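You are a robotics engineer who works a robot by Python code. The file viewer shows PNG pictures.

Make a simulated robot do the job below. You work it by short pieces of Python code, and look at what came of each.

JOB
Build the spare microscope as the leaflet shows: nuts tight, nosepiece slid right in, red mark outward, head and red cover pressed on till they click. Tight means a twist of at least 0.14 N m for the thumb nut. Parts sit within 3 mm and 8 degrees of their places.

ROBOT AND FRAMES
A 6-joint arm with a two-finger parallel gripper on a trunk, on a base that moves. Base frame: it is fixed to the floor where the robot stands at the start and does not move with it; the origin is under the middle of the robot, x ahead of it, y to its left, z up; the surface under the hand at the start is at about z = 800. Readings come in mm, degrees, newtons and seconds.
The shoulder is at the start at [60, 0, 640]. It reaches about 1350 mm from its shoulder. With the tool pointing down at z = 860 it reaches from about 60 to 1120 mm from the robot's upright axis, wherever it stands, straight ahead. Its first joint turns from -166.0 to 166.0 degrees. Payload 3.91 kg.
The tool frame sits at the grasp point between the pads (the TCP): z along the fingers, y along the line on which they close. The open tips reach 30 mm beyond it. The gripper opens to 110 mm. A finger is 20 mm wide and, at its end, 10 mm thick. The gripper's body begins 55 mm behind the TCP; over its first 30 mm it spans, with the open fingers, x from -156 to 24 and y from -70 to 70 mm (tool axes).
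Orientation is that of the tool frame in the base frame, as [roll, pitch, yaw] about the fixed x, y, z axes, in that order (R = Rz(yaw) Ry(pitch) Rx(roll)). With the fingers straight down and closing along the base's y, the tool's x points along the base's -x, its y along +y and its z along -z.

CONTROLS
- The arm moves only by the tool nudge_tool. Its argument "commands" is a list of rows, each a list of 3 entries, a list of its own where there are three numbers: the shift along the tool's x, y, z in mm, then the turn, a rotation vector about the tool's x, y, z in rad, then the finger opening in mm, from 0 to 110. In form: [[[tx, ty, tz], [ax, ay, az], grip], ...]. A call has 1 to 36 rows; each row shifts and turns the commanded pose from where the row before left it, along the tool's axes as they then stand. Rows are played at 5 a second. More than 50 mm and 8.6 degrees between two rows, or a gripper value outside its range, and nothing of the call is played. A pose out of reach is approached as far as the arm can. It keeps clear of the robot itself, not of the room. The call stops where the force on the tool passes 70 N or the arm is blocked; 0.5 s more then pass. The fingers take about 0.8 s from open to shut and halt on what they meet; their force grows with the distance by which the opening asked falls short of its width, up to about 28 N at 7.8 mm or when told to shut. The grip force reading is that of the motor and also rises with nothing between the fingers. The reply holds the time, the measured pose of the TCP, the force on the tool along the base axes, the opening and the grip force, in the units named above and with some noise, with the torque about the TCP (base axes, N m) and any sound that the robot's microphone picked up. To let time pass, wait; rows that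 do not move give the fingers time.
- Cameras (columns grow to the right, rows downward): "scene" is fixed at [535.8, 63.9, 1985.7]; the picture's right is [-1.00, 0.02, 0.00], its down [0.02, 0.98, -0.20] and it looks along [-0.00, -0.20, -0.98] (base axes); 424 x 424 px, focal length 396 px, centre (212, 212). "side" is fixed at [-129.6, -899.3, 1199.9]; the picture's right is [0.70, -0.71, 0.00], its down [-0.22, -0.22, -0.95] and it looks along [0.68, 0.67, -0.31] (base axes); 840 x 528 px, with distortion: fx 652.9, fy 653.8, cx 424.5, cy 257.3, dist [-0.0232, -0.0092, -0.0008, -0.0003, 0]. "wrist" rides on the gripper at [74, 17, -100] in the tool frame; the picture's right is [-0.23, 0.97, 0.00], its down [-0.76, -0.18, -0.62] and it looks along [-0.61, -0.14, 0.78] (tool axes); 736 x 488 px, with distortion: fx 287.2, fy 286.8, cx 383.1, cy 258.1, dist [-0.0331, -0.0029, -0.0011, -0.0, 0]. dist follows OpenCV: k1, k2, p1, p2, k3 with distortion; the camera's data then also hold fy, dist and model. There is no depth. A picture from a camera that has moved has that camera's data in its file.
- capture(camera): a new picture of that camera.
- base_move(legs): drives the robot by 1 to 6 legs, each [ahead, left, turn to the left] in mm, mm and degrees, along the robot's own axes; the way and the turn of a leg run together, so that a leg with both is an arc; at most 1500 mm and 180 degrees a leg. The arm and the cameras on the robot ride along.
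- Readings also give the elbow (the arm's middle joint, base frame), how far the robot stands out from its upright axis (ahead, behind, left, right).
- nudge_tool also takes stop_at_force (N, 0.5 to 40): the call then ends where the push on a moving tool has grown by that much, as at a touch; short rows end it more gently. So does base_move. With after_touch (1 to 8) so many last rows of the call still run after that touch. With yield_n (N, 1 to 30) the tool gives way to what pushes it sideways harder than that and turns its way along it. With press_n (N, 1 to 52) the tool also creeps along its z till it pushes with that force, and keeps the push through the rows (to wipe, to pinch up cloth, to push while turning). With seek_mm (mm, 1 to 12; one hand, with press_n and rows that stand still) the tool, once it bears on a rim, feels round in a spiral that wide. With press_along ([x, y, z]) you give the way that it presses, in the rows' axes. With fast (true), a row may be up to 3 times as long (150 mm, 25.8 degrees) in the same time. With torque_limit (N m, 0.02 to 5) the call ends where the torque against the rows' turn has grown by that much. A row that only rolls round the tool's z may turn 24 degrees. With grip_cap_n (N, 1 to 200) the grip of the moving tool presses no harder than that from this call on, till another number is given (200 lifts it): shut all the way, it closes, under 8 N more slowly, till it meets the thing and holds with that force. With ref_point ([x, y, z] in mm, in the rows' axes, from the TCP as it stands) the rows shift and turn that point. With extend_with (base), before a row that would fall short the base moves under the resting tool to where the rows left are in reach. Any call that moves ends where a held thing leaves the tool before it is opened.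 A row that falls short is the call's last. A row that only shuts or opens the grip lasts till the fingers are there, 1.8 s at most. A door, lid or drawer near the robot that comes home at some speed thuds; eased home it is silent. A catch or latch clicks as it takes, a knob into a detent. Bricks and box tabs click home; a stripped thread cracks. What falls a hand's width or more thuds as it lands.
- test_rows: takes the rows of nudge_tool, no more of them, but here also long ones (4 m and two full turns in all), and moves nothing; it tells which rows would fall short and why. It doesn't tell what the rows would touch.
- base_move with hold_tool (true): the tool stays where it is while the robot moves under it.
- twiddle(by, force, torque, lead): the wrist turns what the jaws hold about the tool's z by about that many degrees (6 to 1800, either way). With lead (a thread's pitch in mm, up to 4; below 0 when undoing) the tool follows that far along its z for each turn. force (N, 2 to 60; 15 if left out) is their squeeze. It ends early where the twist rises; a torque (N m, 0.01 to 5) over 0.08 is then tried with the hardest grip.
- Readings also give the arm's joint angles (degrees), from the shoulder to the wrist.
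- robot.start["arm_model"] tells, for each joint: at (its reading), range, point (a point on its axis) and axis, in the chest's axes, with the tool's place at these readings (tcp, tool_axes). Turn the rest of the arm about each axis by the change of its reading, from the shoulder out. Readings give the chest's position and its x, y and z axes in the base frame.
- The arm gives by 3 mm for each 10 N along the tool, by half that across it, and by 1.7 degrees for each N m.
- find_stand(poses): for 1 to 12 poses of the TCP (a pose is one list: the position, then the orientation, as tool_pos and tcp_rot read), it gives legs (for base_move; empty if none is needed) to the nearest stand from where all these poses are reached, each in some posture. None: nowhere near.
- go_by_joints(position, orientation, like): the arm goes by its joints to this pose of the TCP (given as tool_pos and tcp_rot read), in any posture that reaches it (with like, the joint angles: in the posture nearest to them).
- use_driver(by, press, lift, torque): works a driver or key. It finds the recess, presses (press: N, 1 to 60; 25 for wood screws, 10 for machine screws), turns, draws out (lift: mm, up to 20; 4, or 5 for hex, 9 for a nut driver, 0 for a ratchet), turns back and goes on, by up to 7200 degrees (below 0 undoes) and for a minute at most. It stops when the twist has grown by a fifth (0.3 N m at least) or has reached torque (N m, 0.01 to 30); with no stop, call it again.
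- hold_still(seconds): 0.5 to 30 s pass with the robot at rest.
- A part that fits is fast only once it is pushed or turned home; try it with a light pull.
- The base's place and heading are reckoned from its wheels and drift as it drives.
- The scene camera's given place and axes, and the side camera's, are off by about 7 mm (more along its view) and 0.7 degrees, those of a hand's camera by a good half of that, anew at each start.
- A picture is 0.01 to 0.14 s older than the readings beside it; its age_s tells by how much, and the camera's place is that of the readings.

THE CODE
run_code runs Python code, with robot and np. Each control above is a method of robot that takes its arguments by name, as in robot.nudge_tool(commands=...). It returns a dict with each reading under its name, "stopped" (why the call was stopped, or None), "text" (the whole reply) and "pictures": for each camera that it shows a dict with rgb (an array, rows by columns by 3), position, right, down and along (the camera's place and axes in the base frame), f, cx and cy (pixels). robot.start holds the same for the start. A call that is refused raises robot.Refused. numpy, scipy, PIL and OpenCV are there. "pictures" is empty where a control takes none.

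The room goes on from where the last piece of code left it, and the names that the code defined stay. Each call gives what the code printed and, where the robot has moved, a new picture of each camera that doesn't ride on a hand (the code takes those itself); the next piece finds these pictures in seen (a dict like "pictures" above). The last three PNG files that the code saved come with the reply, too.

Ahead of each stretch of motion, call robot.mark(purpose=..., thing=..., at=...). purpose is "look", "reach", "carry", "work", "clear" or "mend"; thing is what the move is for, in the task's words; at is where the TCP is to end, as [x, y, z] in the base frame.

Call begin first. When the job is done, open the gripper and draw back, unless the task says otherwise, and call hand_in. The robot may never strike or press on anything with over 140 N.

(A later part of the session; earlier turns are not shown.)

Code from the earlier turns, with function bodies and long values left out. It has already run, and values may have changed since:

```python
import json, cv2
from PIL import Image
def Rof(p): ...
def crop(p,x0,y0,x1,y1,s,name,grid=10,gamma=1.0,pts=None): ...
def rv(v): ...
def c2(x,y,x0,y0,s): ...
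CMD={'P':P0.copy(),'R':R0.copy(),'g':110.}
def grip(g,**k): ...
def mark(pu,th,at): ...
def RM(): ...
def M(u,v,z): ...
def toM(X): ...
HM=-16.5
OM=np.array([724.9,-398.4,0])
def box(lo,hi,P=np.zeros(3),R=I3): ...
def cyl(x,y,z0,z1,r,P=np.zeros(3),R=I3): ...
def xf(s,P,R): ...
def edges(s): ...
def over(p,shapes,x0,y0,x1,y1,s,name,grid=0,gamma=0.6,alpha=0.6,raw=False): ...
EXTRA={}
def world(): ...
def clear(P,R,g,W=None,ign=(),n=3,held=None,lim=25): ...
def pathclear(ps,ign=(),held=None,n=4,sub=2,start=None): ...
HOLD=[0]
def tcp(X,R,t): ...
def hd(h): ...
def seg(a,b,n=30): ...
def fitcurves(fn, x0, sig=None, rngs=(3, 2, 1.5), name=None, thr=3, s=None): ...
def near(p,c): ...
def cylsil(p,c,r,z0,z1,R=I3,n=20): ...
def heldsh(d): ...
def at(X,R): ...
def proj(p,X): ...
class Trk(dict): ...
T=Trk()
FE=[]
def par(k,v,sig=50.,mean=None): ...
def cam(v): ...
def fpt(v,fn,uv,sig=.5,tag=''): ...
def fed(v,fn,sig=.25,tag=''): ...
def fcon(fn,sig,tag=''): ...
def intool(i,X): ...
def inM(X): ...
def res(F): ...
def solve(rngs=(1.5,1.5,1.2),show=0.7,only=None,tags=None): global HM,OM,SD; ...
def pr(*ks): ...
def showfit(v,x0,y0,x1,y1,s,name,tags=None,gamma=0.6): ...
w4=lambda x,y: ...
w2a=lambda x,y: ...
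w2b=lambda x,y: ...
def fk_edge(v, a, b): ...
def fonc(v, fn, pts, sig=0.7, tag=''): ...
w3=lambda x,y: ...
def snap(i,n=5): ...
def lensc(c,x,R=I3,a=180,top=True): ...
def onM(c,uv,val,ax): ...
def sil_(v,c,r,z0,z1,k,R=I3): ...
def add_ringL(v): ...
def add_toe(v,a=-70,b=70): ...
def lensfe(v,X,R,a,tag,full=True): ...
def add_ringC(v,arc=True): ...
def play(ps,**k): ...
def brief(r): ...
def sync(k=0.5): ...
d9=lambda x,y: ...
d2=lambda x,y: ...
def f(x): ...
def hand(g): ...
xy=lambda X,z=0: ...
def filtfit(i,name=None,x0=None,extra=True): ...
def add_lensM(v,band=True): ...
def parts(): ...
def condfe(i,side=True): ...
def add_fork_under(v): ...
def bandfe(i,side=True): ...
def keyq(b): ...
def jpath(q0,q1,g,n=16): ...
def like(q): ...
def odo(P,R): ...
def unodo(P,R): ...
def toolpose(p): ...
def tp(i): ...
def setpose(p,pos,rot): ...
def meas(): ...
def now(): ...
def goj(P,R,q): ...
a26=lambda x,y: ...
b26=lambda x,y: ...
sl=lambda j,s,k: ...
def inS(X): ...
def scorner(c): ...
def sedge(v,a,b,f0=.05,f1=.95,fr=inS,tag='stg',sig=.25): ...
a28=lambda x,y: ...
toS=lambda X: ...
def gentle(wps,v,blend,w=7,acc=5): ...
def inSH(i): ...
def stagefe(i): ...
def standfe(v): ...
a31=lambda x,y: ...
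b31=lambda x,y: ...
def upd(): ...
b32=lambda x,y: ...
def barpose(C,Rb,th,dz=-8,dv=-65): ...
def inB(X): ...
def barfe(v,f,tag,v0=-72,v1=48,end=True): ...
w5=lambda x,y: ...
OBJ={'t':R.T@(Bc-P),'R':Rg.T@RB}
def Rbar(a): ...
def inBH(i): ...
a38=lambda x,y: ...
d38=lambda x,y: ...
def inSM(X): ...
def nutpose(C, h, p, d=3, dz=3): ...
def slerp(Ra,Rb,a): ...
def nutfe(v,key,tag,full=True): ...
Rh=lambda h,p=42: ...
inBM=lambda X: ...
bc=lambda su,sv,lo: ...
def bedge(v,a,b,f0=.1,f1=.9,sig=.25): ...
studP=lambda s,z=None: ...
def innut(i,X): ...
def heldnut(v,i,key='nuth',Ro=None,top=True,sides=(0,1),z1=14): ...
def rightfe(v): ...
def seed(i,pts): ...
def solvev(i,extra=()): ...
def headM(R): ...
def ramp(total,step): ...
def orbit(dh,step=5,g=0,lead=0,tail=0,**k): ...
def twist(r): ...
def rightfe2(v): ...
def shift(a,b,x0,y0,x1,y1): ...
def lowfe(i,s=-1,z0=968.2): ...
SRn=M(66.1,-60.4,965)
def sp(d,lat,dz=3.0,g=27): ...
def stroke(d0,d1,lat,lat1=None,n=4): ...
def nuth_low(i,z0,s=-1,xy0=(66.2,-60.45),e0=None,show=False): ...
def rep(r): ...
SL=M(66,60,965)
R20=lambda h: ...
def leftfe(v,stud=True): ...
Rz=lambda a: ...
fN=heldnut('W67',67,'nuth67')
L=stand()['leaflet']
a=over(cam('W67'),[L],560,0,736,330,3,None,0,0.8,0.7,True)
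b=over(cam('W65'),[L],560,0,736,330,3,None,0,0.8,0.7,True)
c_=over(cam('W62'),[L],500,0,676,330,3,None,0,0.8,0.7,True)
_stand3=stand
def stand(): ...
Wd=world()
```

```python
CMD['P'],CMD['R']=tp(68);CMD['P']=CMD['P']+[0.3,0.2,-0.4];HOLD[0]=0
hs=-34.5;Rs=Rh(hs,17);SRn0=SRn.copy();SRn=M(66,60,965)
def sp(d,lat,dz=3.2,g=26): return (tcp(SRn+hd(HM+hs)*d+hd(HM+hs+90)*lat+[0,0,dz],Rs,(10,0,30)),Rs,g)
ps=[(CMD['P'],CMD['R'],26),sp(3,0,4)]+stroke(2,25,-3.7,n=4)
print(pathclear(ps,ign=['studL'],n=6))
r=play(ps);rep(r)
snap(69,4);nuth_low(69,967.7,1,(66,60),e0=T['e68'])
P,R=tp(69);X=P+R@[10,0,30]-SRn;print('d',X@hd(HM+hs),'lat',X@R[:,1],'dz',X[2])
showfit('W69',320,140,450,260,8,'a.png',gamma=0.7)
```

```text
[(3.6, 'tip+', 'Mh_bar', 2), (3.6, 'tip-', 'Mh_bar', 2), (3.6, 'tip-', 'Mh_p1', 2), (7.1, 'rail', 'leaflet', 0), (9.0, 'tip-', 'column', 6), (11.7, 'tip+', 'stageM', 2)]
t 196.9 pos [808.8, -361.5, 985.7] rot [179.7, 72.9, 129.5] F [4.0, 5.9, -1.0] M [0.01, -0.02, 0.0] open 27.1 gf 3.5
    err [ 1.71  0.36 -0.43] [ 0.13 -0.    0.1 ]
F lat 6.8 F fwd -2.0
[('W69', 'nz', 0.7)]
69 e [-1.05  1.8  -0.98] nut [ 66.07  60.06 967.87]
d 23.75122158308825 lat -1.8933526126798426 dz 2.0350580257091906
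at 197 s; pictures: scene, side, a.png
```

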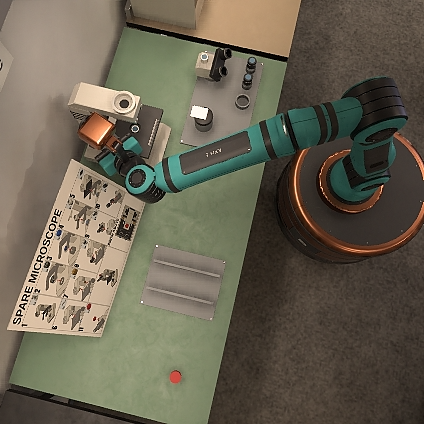

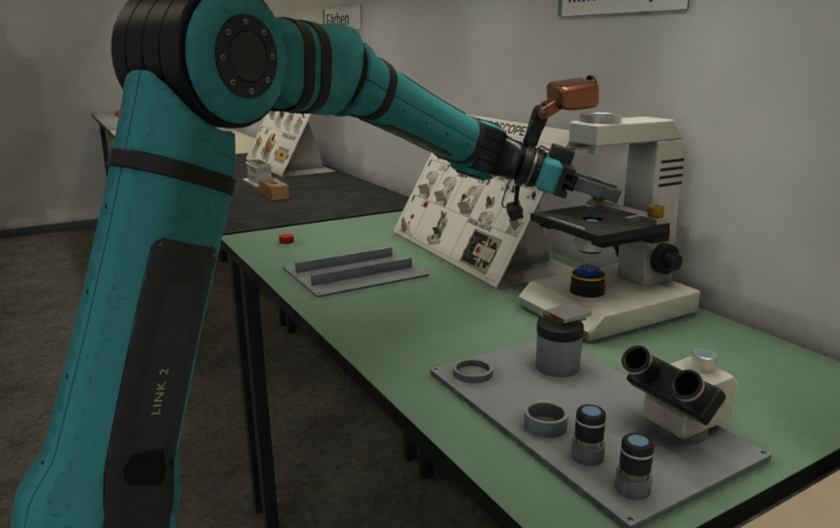

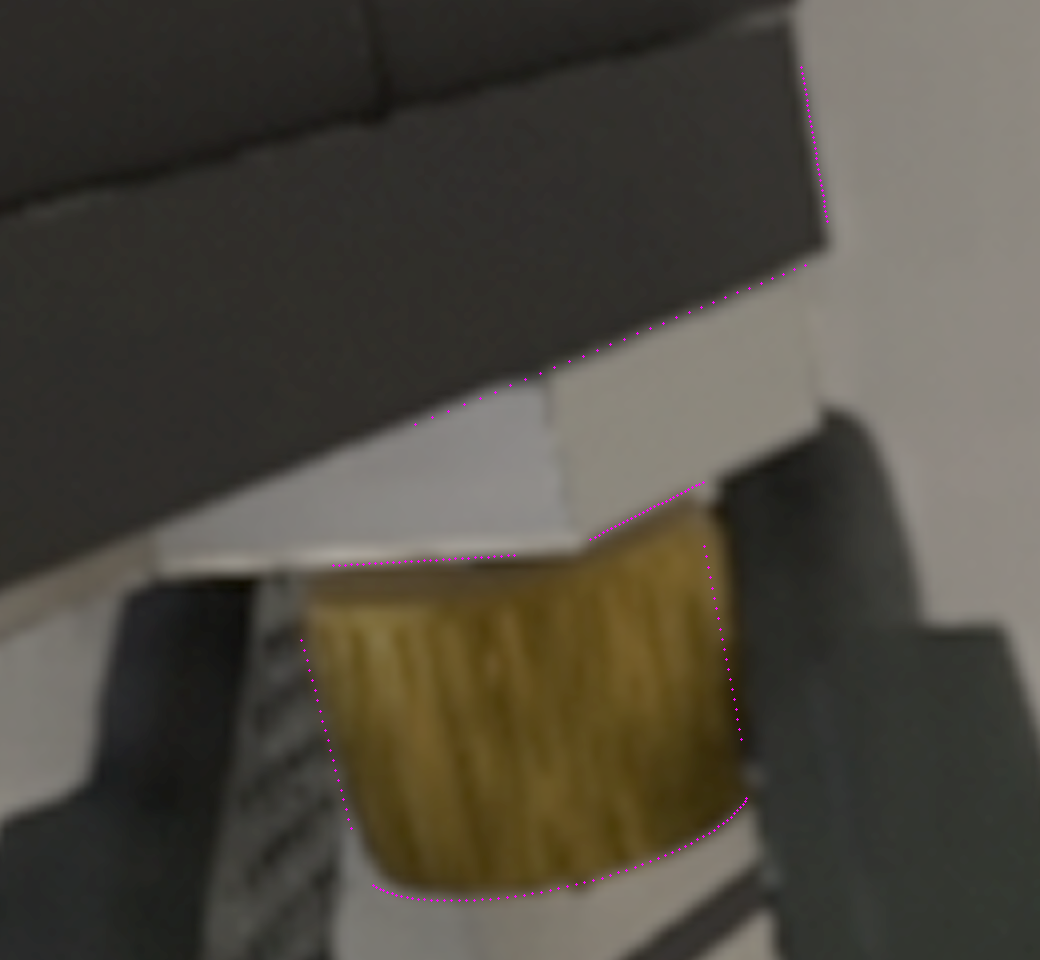

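```python
def nuthL(i,z0):
    tp(i);T[f'e{i}'][:]=T[f'e{i-1}'];v=f'W{i}'
    C=lowfe(i,1,z0);par(f'nz{i}',[66,60,z0],[.1,.1,2]);bedge(v,(1,1,0),(-1,1,0),.45,.9);bedge(v,(-1,1,0),(-1,-1,0),.02,.15)
    fed(v,lambda:inM(seg((T['col'][0],-T['col'][1],975),(T['col'][0],-T['col'][1],990))),tag='stM')
    for k in(0,1): fed(v,lambda k=k:sil_(v,inM(T['nutR']),T['ndim'][0],6,14,k),tag='stM')
    keep=list(FE);FE[:]=[F for F in FE if F['v']==v]
    try:
        solve((5,4,3,2),only=[f'e{i}'],show=0);solve((2,1.5,1.2),only=[f'e{i}',f'nz{i}'])
    finally: FE[:]=[F for F in keep if F['v']!=v];globals()['LASTFE']=[F for F in keep if F['v']==v]
    P,R=tp(i);X=P+R@[10,0,30]-SRn
    print(i,'e',T[f'e{i}'][:3],'nut',T[f'nz{i}'],'d lat dz',np.round([X@hd(HM+hs),X@R[:,1],X[2]],1));return T[f'nz{i}'][2]
r=play(stroke(25,1,3.9));rep(r)
i=70;snap(i,4);z=nuthL(i,967.6)
for c_ in range(2):
    r=play(stroke(1,26,-3.7)+stroke(26,1,3.9));rep(r)
    i+=1;snap(i,4);z=nuthL(i,z-0.35)
Image.fromarray(np.hstack([crop(globals()[f'W{j}'],335,165,420,245,6,None,10,0.7) for j in range(70,i+1)])).save('b.png')
```

```text
t 198.3 pos [798.1, -342.3, 985.9] rot [179.9, 73.0, 129.5] F [-1.5, -1.8, 0.0] M [-0.11, 0.03, -0.06] open 26.3 gf 1.7
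    err [ 0.47 -3.75 -0.23] [ 0.02 -0.02 -0.09]
F lat -2.3 F fwd 0.4
[]
70 e [-0.47  1.97 -0.76] nut [ 66.15  60.19 967.75] d lat dz [1.9 2.8 2.6]
t 200.7 pos [798.7, -341.3, 987.6] rot [180.0, 73.2, 129.6] F [-3.6, -4.9, 0.3] M [-0.04, 0.03, -0.13] open 27.1 gf 2.7
    err [ 1.07 -2.76  1.47] [-0.15 -0.13 -0.09]
F lat -5.9 F fwd 1.5
[]
71 e [-0.85  1.93 -1.61] nut [ 66.15  60.19 967.55] d lat dz [1.5 3.3 3.3]
t 203.5 pos [798.5, -341.4, 988.1] rot [180.0, 73.2, 129.6] F [-2.0, -4.6, -0.2] M [-0.02, 0.04, -0.09] open 26.6 gf 2.3
    err [ 0.87 -2.86  1.97] [-0.15 -0.13 -0.09]
F lat -4.5 F fwd 2.3
[]
72 e [-0.52  1.22 -1.54] nut [ 66.14  60.19 967.18] d lat dz [2.3 3.  3.8]
at 203 s; pictures: scene, side, b.png
```

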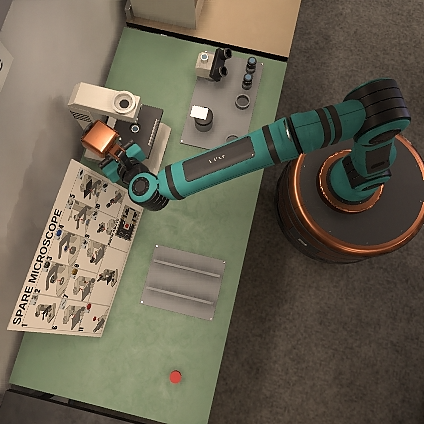

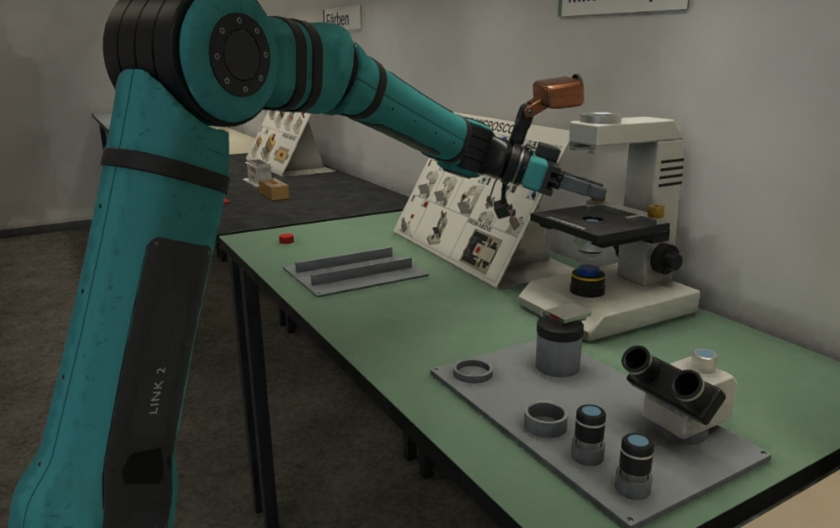

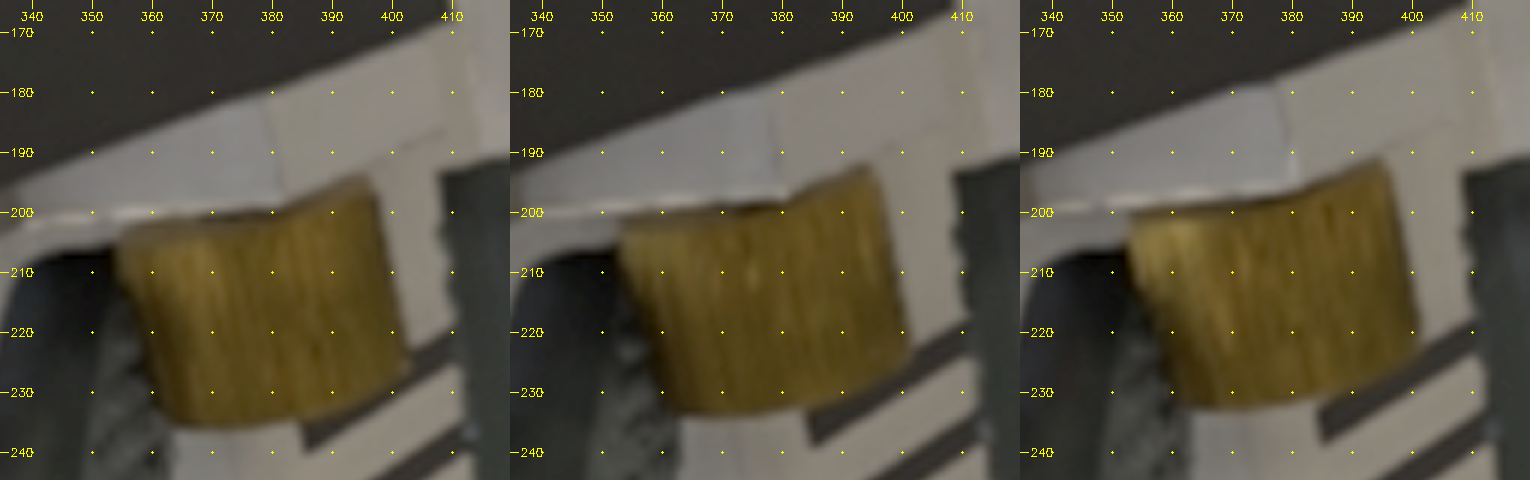

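```python
cyc=stroke(0,27,-3.9)+stroke(27,0,4.3)
r=play(cyc*3);rep(r)
i+=1;snap(i,4);z1=nuthL(i,z-1.0);rate=(z-z1)/3;z=z1;print('rate',rate)
n=int(np.clip(np.floor((z-964.95)/max(rate,0.25)),1,3))
r=play(cyc*n);rep(r)
i+=1;snap(i,4);z=nuthL(i,z-rate*n)
Image.fromarray(np.hstack([crop(globals()[f'W{j}'],335,165,420,245,6,None,10,0.7) for j in range(72,i+1)])).save('b.png')
print(n,'stand shift',shift(D42,globals()[f'D{i}'],640,105,690,180))
```

```text
t 209.9 pos [797.3, -340.5, 988.0] rot [-179.9, 73.2, 129.6] F [-2.7, -4.2, -0.5] M [-0.05, -0.01, -0.06] open 26.7 gf 2.3
    err [ 0.   -2.98  1.87] [-0.17 -0.1  -0.18]
F lat -4.8 F fwd 1.5
[]
73 e [-0.27  1.11 -1.41] nut [ 66.15  60.19 965.84] d lat dz [1.6 3.3 4. ]
rate 0.44771862624266606
t 212.4 pos [798.0, -342.3, 987.6] rot [180.0, 73.2, 129.6] F [-1.7, -2.8, -0.5] M [-0.05, 0.04, -0.07] open 26.3 gf 1.5
    err [ 0.69 -4.78  1.47] [-0.15 -0.13 -0.09]
F lat -3.1 F fwd 1.1
[]
74 e [ 0.07  1.12 -1.69] nut [ 66.16  60.2  965.42] d lat dz [3.1 2.8 3.1]
1 stand shift (array([0.12, 0.09], dtype=float32), 0.992)
at 212 s; pictures: scene, side, b.png
```

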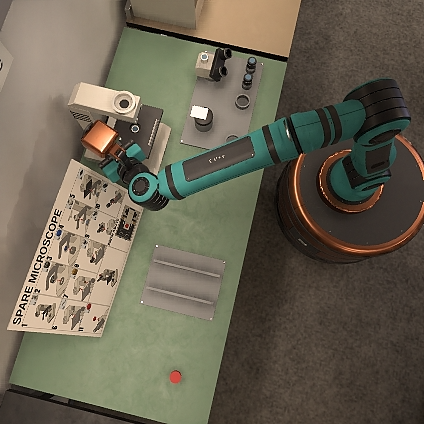

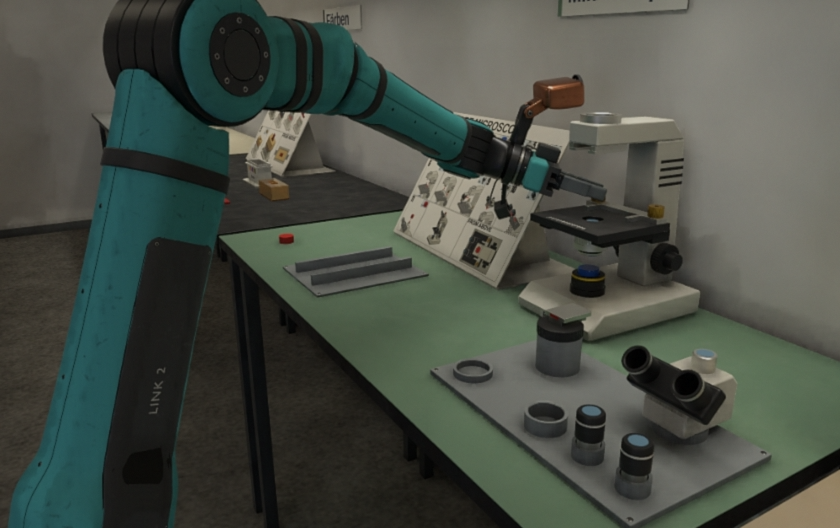

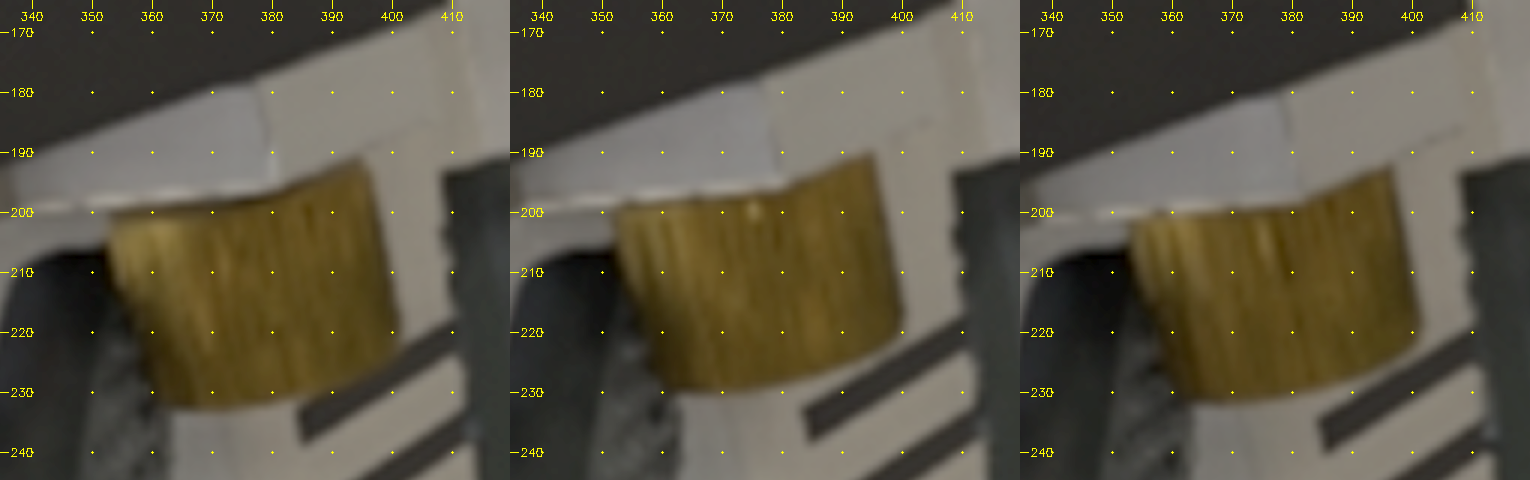

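```python
r=play(stroke(0,27,-3.9)+stroke(27,0,4.6)+stroke(0,27,-3.9)+stroke(27,11,4.8,n=3));rep(r)
i+=1;snap(i,4);z=nuthL(i,964.95)
Image.fromarray(np.hstack([crop(globals()[f'W{j}'],335,165,420,245,6,None,10,0.7) for j in range(74,i+1)])).save('b.png')
Wd=world()
for p in (17,20):
    for h in (-6,-10,-14,-36,-39): print(p,h,clear(*nutpose(SRn,h,p,11,3),30,Wd,['studL','Mh_bar','Mh_p1',('tip+','stageM'),('tip-','stageM')],3))
```

```text
t 216.6 pos [806.4, -351.0, 986.8] rot [-179.9, 73.1, 129.8] F [-3.6, -7.4, 0.0] M [-0.06, 0.04, -0.02] open 27.2 gf 4.0
    err [ 1.68 -5.34  0.67] [-0.1  -0.04  0.02]
F lat -7.5 F fwd 3.4
[]
75 e [-0.79  1.51 -1.84] nut [ 66.13  60.19 965.25] d lat dz [14.4  3.3  2.2]
17 -6 [(7.7, 'stalk', 'stageM'), (9.9, 'cam', 'stageM'), (11.7, 'tip-', 'column')]
17 -10 [(13.2, 'tip-', 'column'), (13.4, 'stalk', 'stageM'), (15.7, 'cam', 'stageM')]
17 -14 [(14.9, 'tip-', 'column'), (19.7, 'fin-', 'stageM'), (20.0, 'fin+', 'stageM')]
17 -36 [(9.8, 'rail', 'leaflet'), (16.2, 'body', 'leaflet'), (19.7, 'fin-', 'stageM')]
17 -39 [(5.9, 'rail', 'leaflet'), (11.6, 'body', 'leaflet'), (19.7, 'fin-', 'stageM')]
20 -6 [(9.2, 'cam', 'stageM'), (10.4, 'stalk', 'stageM'), (10.8, 'tip-', 'column')]
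20 -10 [(12.2, 'tip-', 'column'), (15.2, 'stalk', 'stageM'), (15.9, 'cam', 'stageM')]
20 -14 [(14.0, 'tip-', 'column'), (17.4, 'body', 'railL'), (21.1, 'fin-', 'stageM')]
20 -36 [(11.1, 'rail', 'leaflet'), (18.2, 'body', 'leaflet'), (21.1, 'fin-', 'stageM')]
20 -39 [(7.5, 'rail', 'leaflet'), (13.6, 'body', 'leaflet'), (21.1, 'fin-', 'stageM')]
at 217 s; pictures: scene, side, b.png
```

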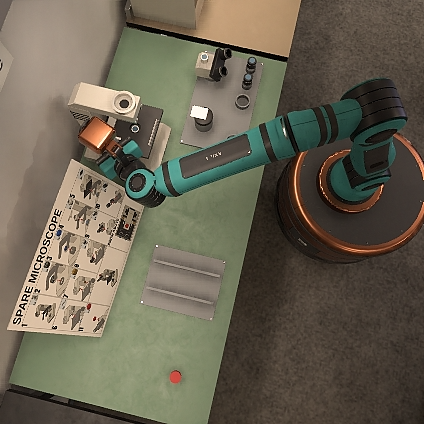

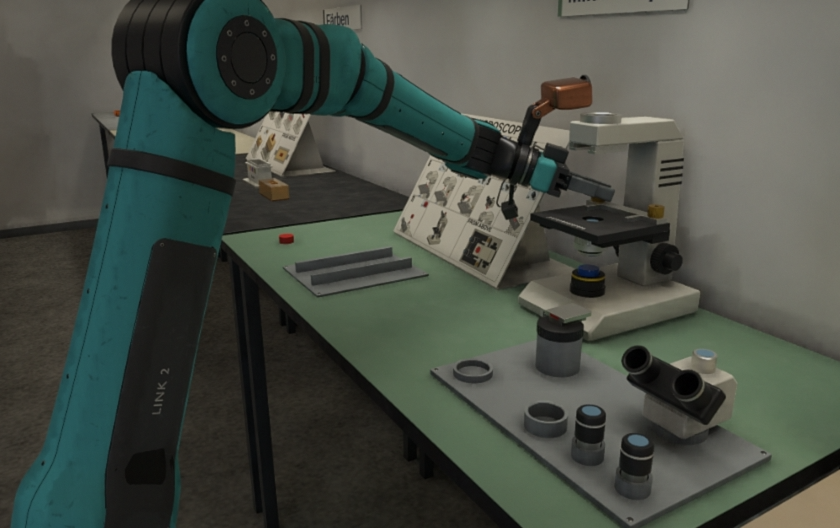

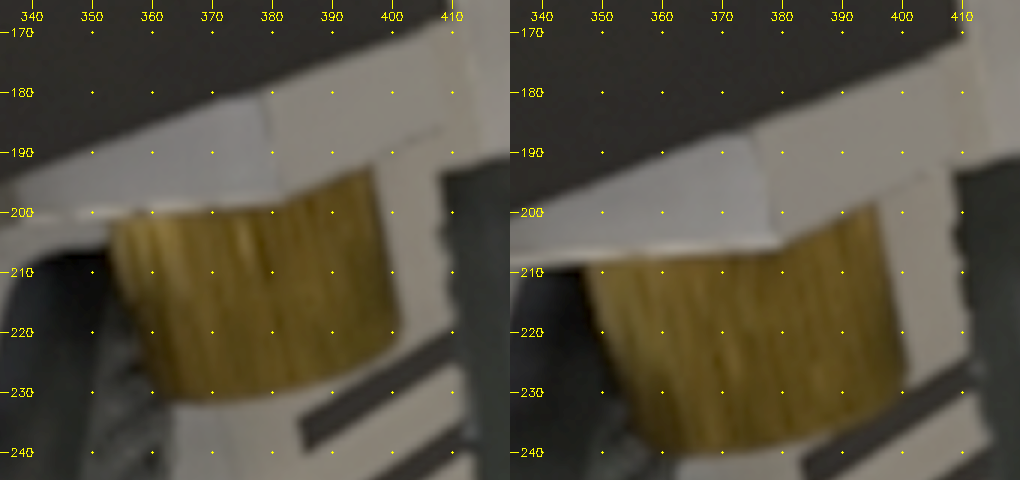

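```python
P,R=tp(75);print(P-CMD['P'])
CMD['P']=CMD['P']+hd(HM+hs)*1.0+[0,0,-0.3]
ps=[(*nutpose(SRn,hs+(-7-hs)*a,17+2*a,12-1*a,3.4),31) for a in (0,0.12,0.37,0.63,0.88,1)]
print(pathclear(ps,ign=['studL'],n=6))
r=play(ps)
i+=1;snap(i,4);z=nuthL(i,965.1)
P,R=tp(i);Cn=inM(T[f'nz{i}']);t=R.T@(Cn-P);print('nut in tool',t,'corner z',(P+R@[10,0,30])[2])
c=cam(f'W{i}');crop(c,150,100,460,290,5,'a.png',0,0.7,np.vstack([proj(c,F['fn']()) for F in LASTFE]))
```

```text
[ 0.96 -3.62 -0.98]
[(3.5, 'tip-', 'Mh_bar', 0), (4.1, 'tip+', 'Mh_bar', 5), (6.1, 'tip-', 'Mh_p1', 0), (9.4, 'rail', 'leaflet', 0), (10.3, 'stalk', 'stageM', 5), (10.6, 'cam', 'stageM', 5)]
t 218.6 pos [797.8, -355.7, 987.6] rot [179.0, 71.0, 156.4] F [0.5, -0.3, 0.2] M [-0.01, 0.01, 0.0] open 30.6 gf 0.2
    err [ 0.37 -1.08  0.38] [ 0.3  -0.13  0.16]
[]
76 e [-0.93  0.69 -1.17] nut [ 66.04  60.22 964.96] d lat dz [9.4 0.2 2.8]
nut in tool [16.13  0.06 20.89] corner z 967.7736332544447
at 219 s; pictures: scene, side, a.png
```

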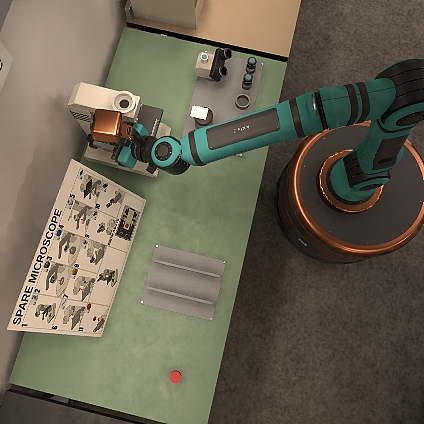

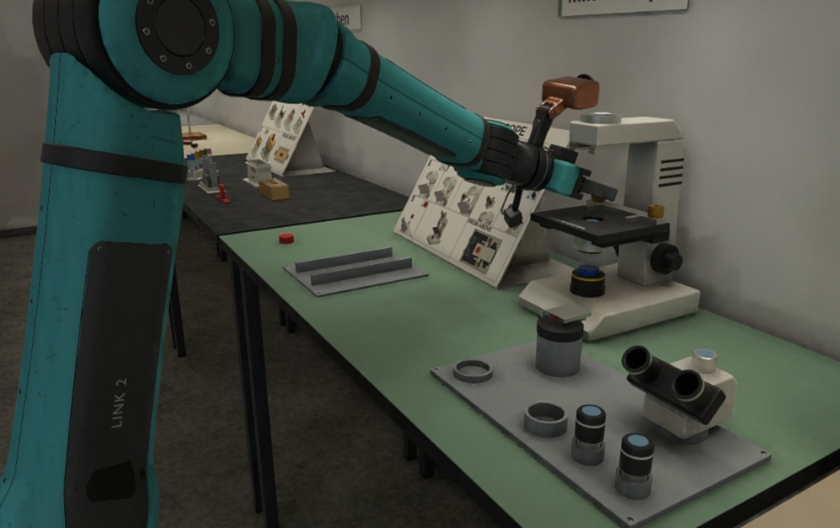

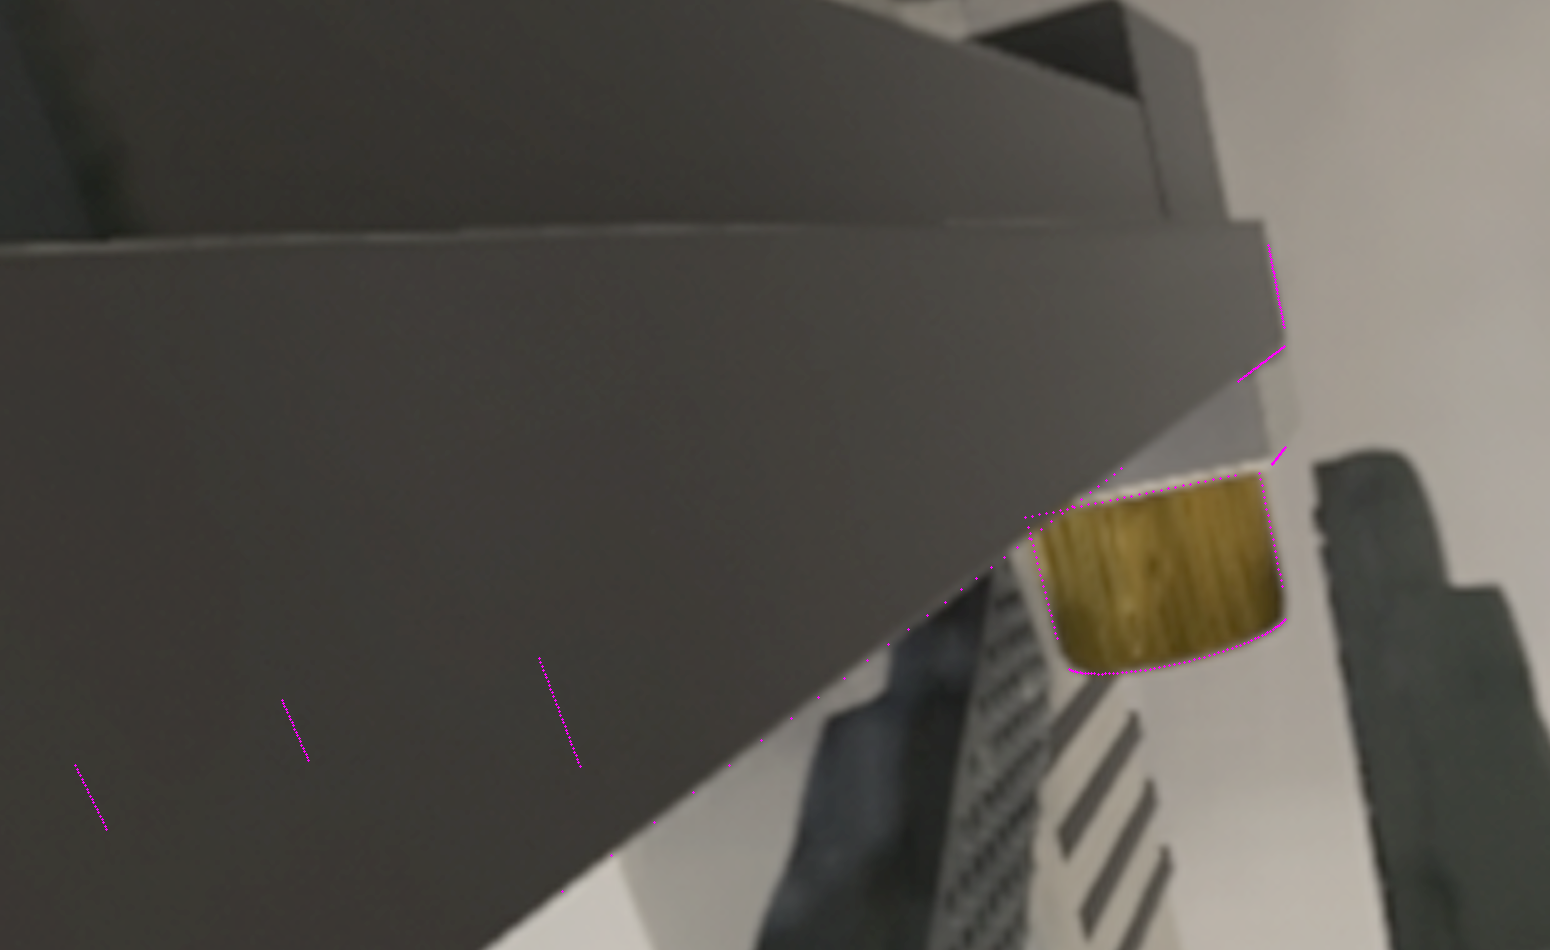

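```python
CMD['P'],CMD['R']=P,R;OBJ['t']=t.copy();HOLD[0]=22
r=grip(0,grip_cap_n=200);print(twist(r))
tot=0;tw=0
while tw<0.21 and tot<29:
    st_=min(8 if tw<0.08 else 5 if tw<0.15 else 3,30-tot)
    r=orbit(-st_,2.7);tot+=st_;tw=twist(r)
    if r['stopped'] or 'sound' in r['text'] or np.linalg.norm(r['ft_force'])>12: print(r['text']);break
```

```text
t 219.1 pos [798.2, -355.4, 987.6] rot [179.2, 71.0, 156.5] F [2.1, 1.5, 1.7] M [0.0, -0.03, 0.0] open 20.8 gf 28.1
    ['mean force: [1.4, 1.47, 0.78]']
    err [ 1.09 -0.91  0.97] [-0.12 -0.03 -0.05]
-0.03161930325801472
t 220.3 pos [798.7, -353.6, 987.4] rot [179.4, 71.3, 149.2] F [3.6, 4.2, -0.6] M [0.03, 0.05, 0.16] open 20.4 gf 28.1
heading -14.4 pitch 18.7 roll 0.2 nut [ 65.81  60.17 964.83] Tz 0.081
t 221.4 pos [798.7, -352.1, 987.0] rot [179.5, 70.9, 144.1] F [-2.5, 0.4, -3.5] M [0.05, 0.14, 0.16] open 20.4 gf 28.0
heading -19.6 pitch 19.1 roll 0.2 nut [ 64.88  60.38 964.33] Tz 0.176
t 222.3 pos [799.1, -351.7, 987.1] rot [179.1, 70.9, 140.8] F [-0.4, 3.1, -1.5] M [0.06, 0.11, 0.21] open 20.4 gf 28.0
heading -22.4 pitch 19.1 roll 0.3 nut [ 64.92  60.23 964.43] Tz 0.178
t 223.8 pos [799.6, -350.7, 987.3] rot [178.9, 71.0, 137.4] F [-0.6, -0.1, -1.8] M [0.01, 0.0, 0.09] open 20.4 gf 28.1
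heading -25.6 pitch 19.0 roll 0.4 nut [ 64.85  60.59 964.65] Tz 0.097
t 224.8 pos [800.0, -351.0, 987.7] rot [178.7, 70.7, 132.7] F [1.6, 2.9, -6.7] M [0.06, 0.06, 0.29] open 20.4 gf 28.4
heading -30.1 pitch 19.3 roll 0.4 nut [ 64.71  59.48 964.97] Tz 0.244
at 225 s; pictures: scene, side
```

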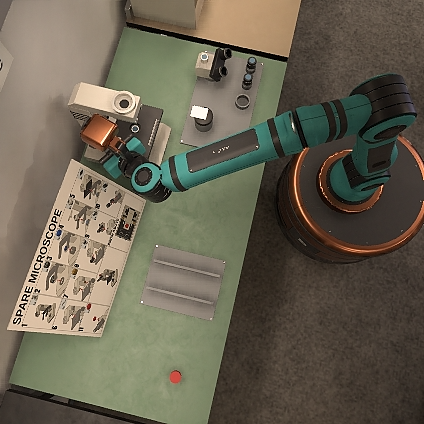

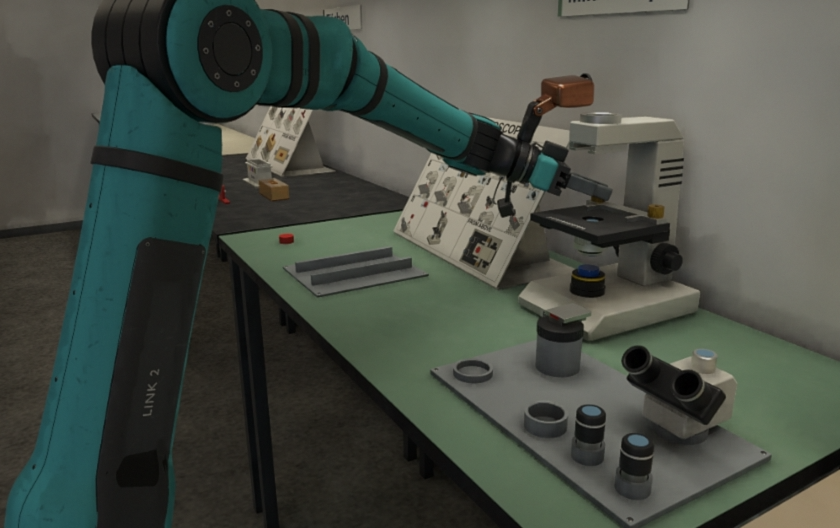

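```python
NPc=M(-164,-126,860)
ims=[]
for j in range(0,77):
    v=f'W{j}'
    if v not in globals() or 'pose' not in globals()[v]: continue
    c=cam(v);L=(NPc-c['position'])@Rof(c).T
    if L[2]<30: continue
    uv=proj(c,NPc)[0]
    if 20<uv[0]<716 and 10<uv[1]<300 and np.linalg.norm(L)<330 and np.hypot(L[0],L[1])<1.5*L[2]:
        h=int(55*287/L[2]);o=crop(c,int(uv[0])-h,int(uv[1])-h,int(uv[0])+h,int(uv[1])+h,210/h,None,0,0.6);o=cv2.resize(o,(420,420));o=np.ascontiguousarray(o[::-1,::-1]);cv2.putText(o,f'{v} {np.linalg.norm(L):.0f}',(5,20),0,0.6,(255,255,0),2);ims.append(o)
print(len(ims))
while len(ims)%4: ims.append(np.zeros((420,420,3),np.uint8))
Image.fromarray(np.vstack([np.hstack(ims[a:a+4]) for a in range(0,len(ims),4)])).save('a.png')
crop(D62,520,295,600,385,12,'b.png',10,0.6)
print({k:(v[0],toM(v[1]).round(1),v[3].round(1)) for k,v in parts().items()})
```

```text
9
{'table': ('b', array([-98.8, -64.8, 786.5]), array([285. , 830. ,  14.5])), 'tray': ('b', array([-203.4, -217.8,  804.8]), array([102.5, 170. ,   3.8])), 'eyeL': ('c', array([-264.8, -294. ,  835. ]), array([14., 14., 26.])), 'eyeR': ('c', array([-263.3, -353.9,  835. ]), array([14., 14., 26.])), 'cupA': ('c', array([-266.4, -229.3,  816.8]), array([23. , 23. ,  9.8])), 'cupB': ('c', array([-268.4,  -89.3,  812.5]), array([23. , 23. ,  3.5])), 'np': ('b', array([-150.7, -127. ,  882.5]), array([24. , 18. ,  2.5])), 'turret': ('c', array([-162.7, -127.2,  864.5]), array([28. , 28. ,  6.5])), 'npcup': ('c', array([-162.7, -127.2,  833.5]), array([28. , 28. , 24.5])), 'head': ('b', array([-134.9, -306.4,  848. ]), array([34., 25., 28.])), 'port': ('c', array([-118.9, -306.1,  884.8]), array([11. , 11. ,  8.8])), 'bino': ('b', array([-165.3, -307.1,  868.1]), array([20., 50., 10.])), 'tubeL': ('c',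 array([-180.8, -275.3,  882.9]), array([14., 14., 11.])), 'tubeR': ('c', array([-179.6, -339.3,  882.9]), array([14., 14., 11.]))}
at 225 s; pictures: a.png, b.png
```

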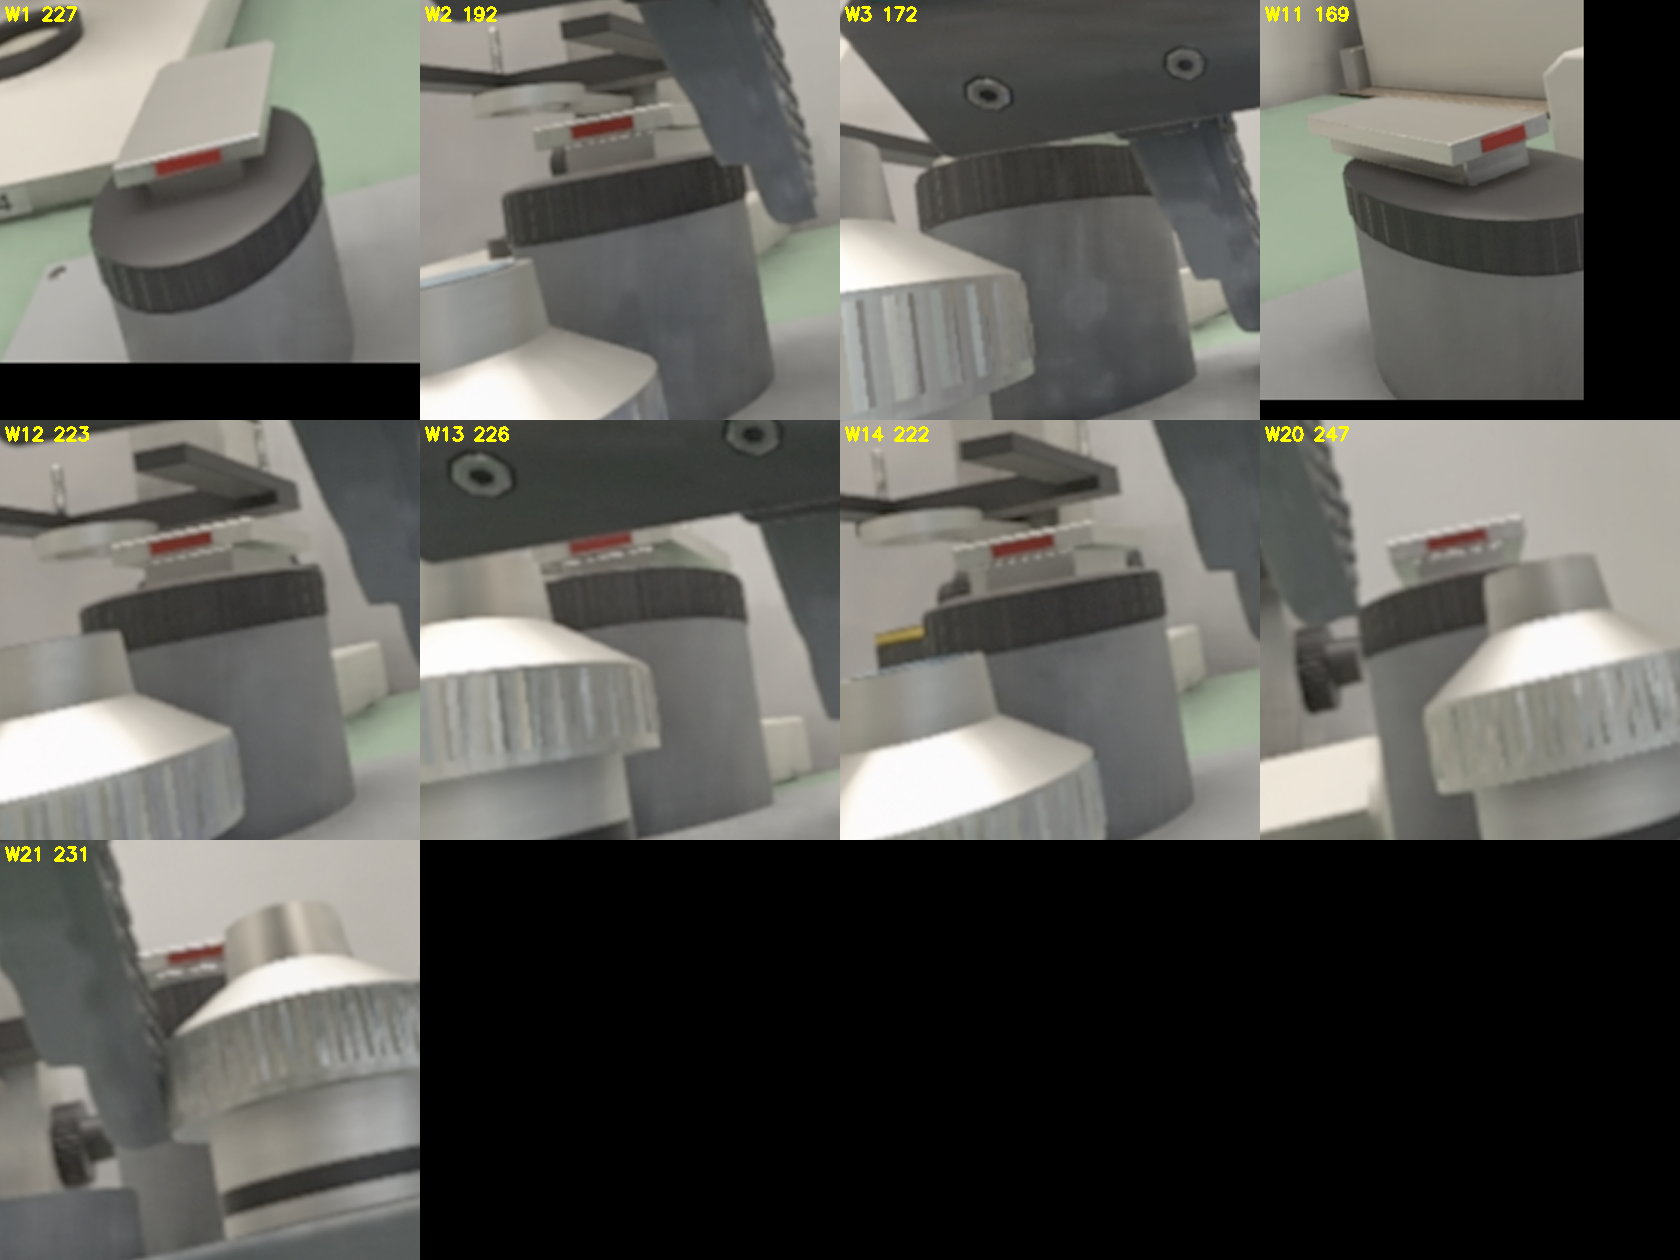

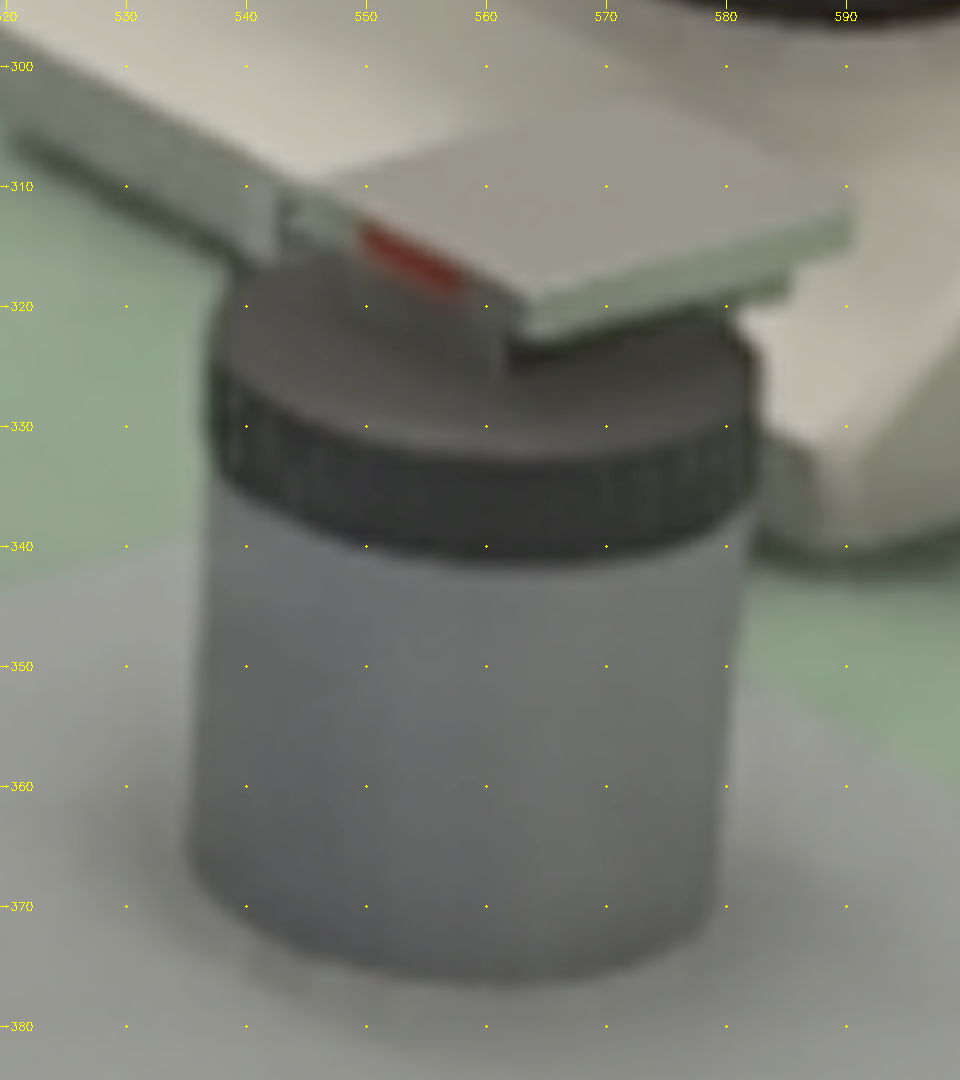

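```python
c0=np.mean([T[k] for k in('np_fr','np_fl','np_br','np_bl')],0)
par('npP',[c0[0],c0[1],884.1,-14.5],[2,2,1,2])
par('npD',[24,17.6,5,11,12,28,13,26,27.7],[1,1,1,1.5,1.5,1,1.5,1.5,1])  # half len, half width, thick, neck half, turret offset, turret r, turret top, turret bottom, cup r
def inNP(X): p=T['npP'];return np.array(X,float)@rv([0,0,np.radians(p[3])]).T+p[:3]
def npshapes():
    d=T['npD'];return {'h_plate':box((-d[0],-d[1],-d[2]),(d[0],d[1],0)),'h_neck':box((-d[0],-d[3],-d[6]),(d[0],d[3],-d[2])),'h_tur':cyl(-d[4],0,-d[7],-d[6],d[5]),'h_obj':cyl(-d[4],0,-74,-d[7],22)}
def npworld(): p=T['npP'];return [xf(s,p[:3],rv([0,0,np.radians(p[3])])) for k,s in npshapes().items() if k!='h_obj']
def sheet(views,C,half,shapes=None,name='a.png',size=560,cols=3,tags=None):
    ims=[]
    for v in views:
        c=cam(v);L=(C-c['position'])@Rof(c).T;uv=proj(c,C)[0];h=int(half*c['f']/L[2]);b=(int(uv[0])-h,int(uv[1])-h,int(uv[0])+h,int(uv[1])+h)
        o=showfit(v,*b,size/2/h,None,tags) if tags else over(c,shapes or [],*b,size/2/h,None,0,0.6,0.6,True)
        o=cv2.resize(o,(size,size));o=np.ascontiguousarray(o[::-1,::-1]) if (v[0]=='W' and c['down'][2]>0) else o;cv2.putText(o,v,(5,20),0,0.6,(255,255,0),2);ims.append(o)
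    while len(ims)%cols: ims.append(np.zeros((size,size,3),np.uint8))
    Image.fromarray(np.vstack([np.hstack(ims[a:a+cols]) for a in range(0,len(ims),cols)])).save(name)
sheet(['W1','W2','W11','W14','W41','D62'],inNP((-8,0,-12)),42,npworld())
```

```text
at 225 s; pictures: a.png
```

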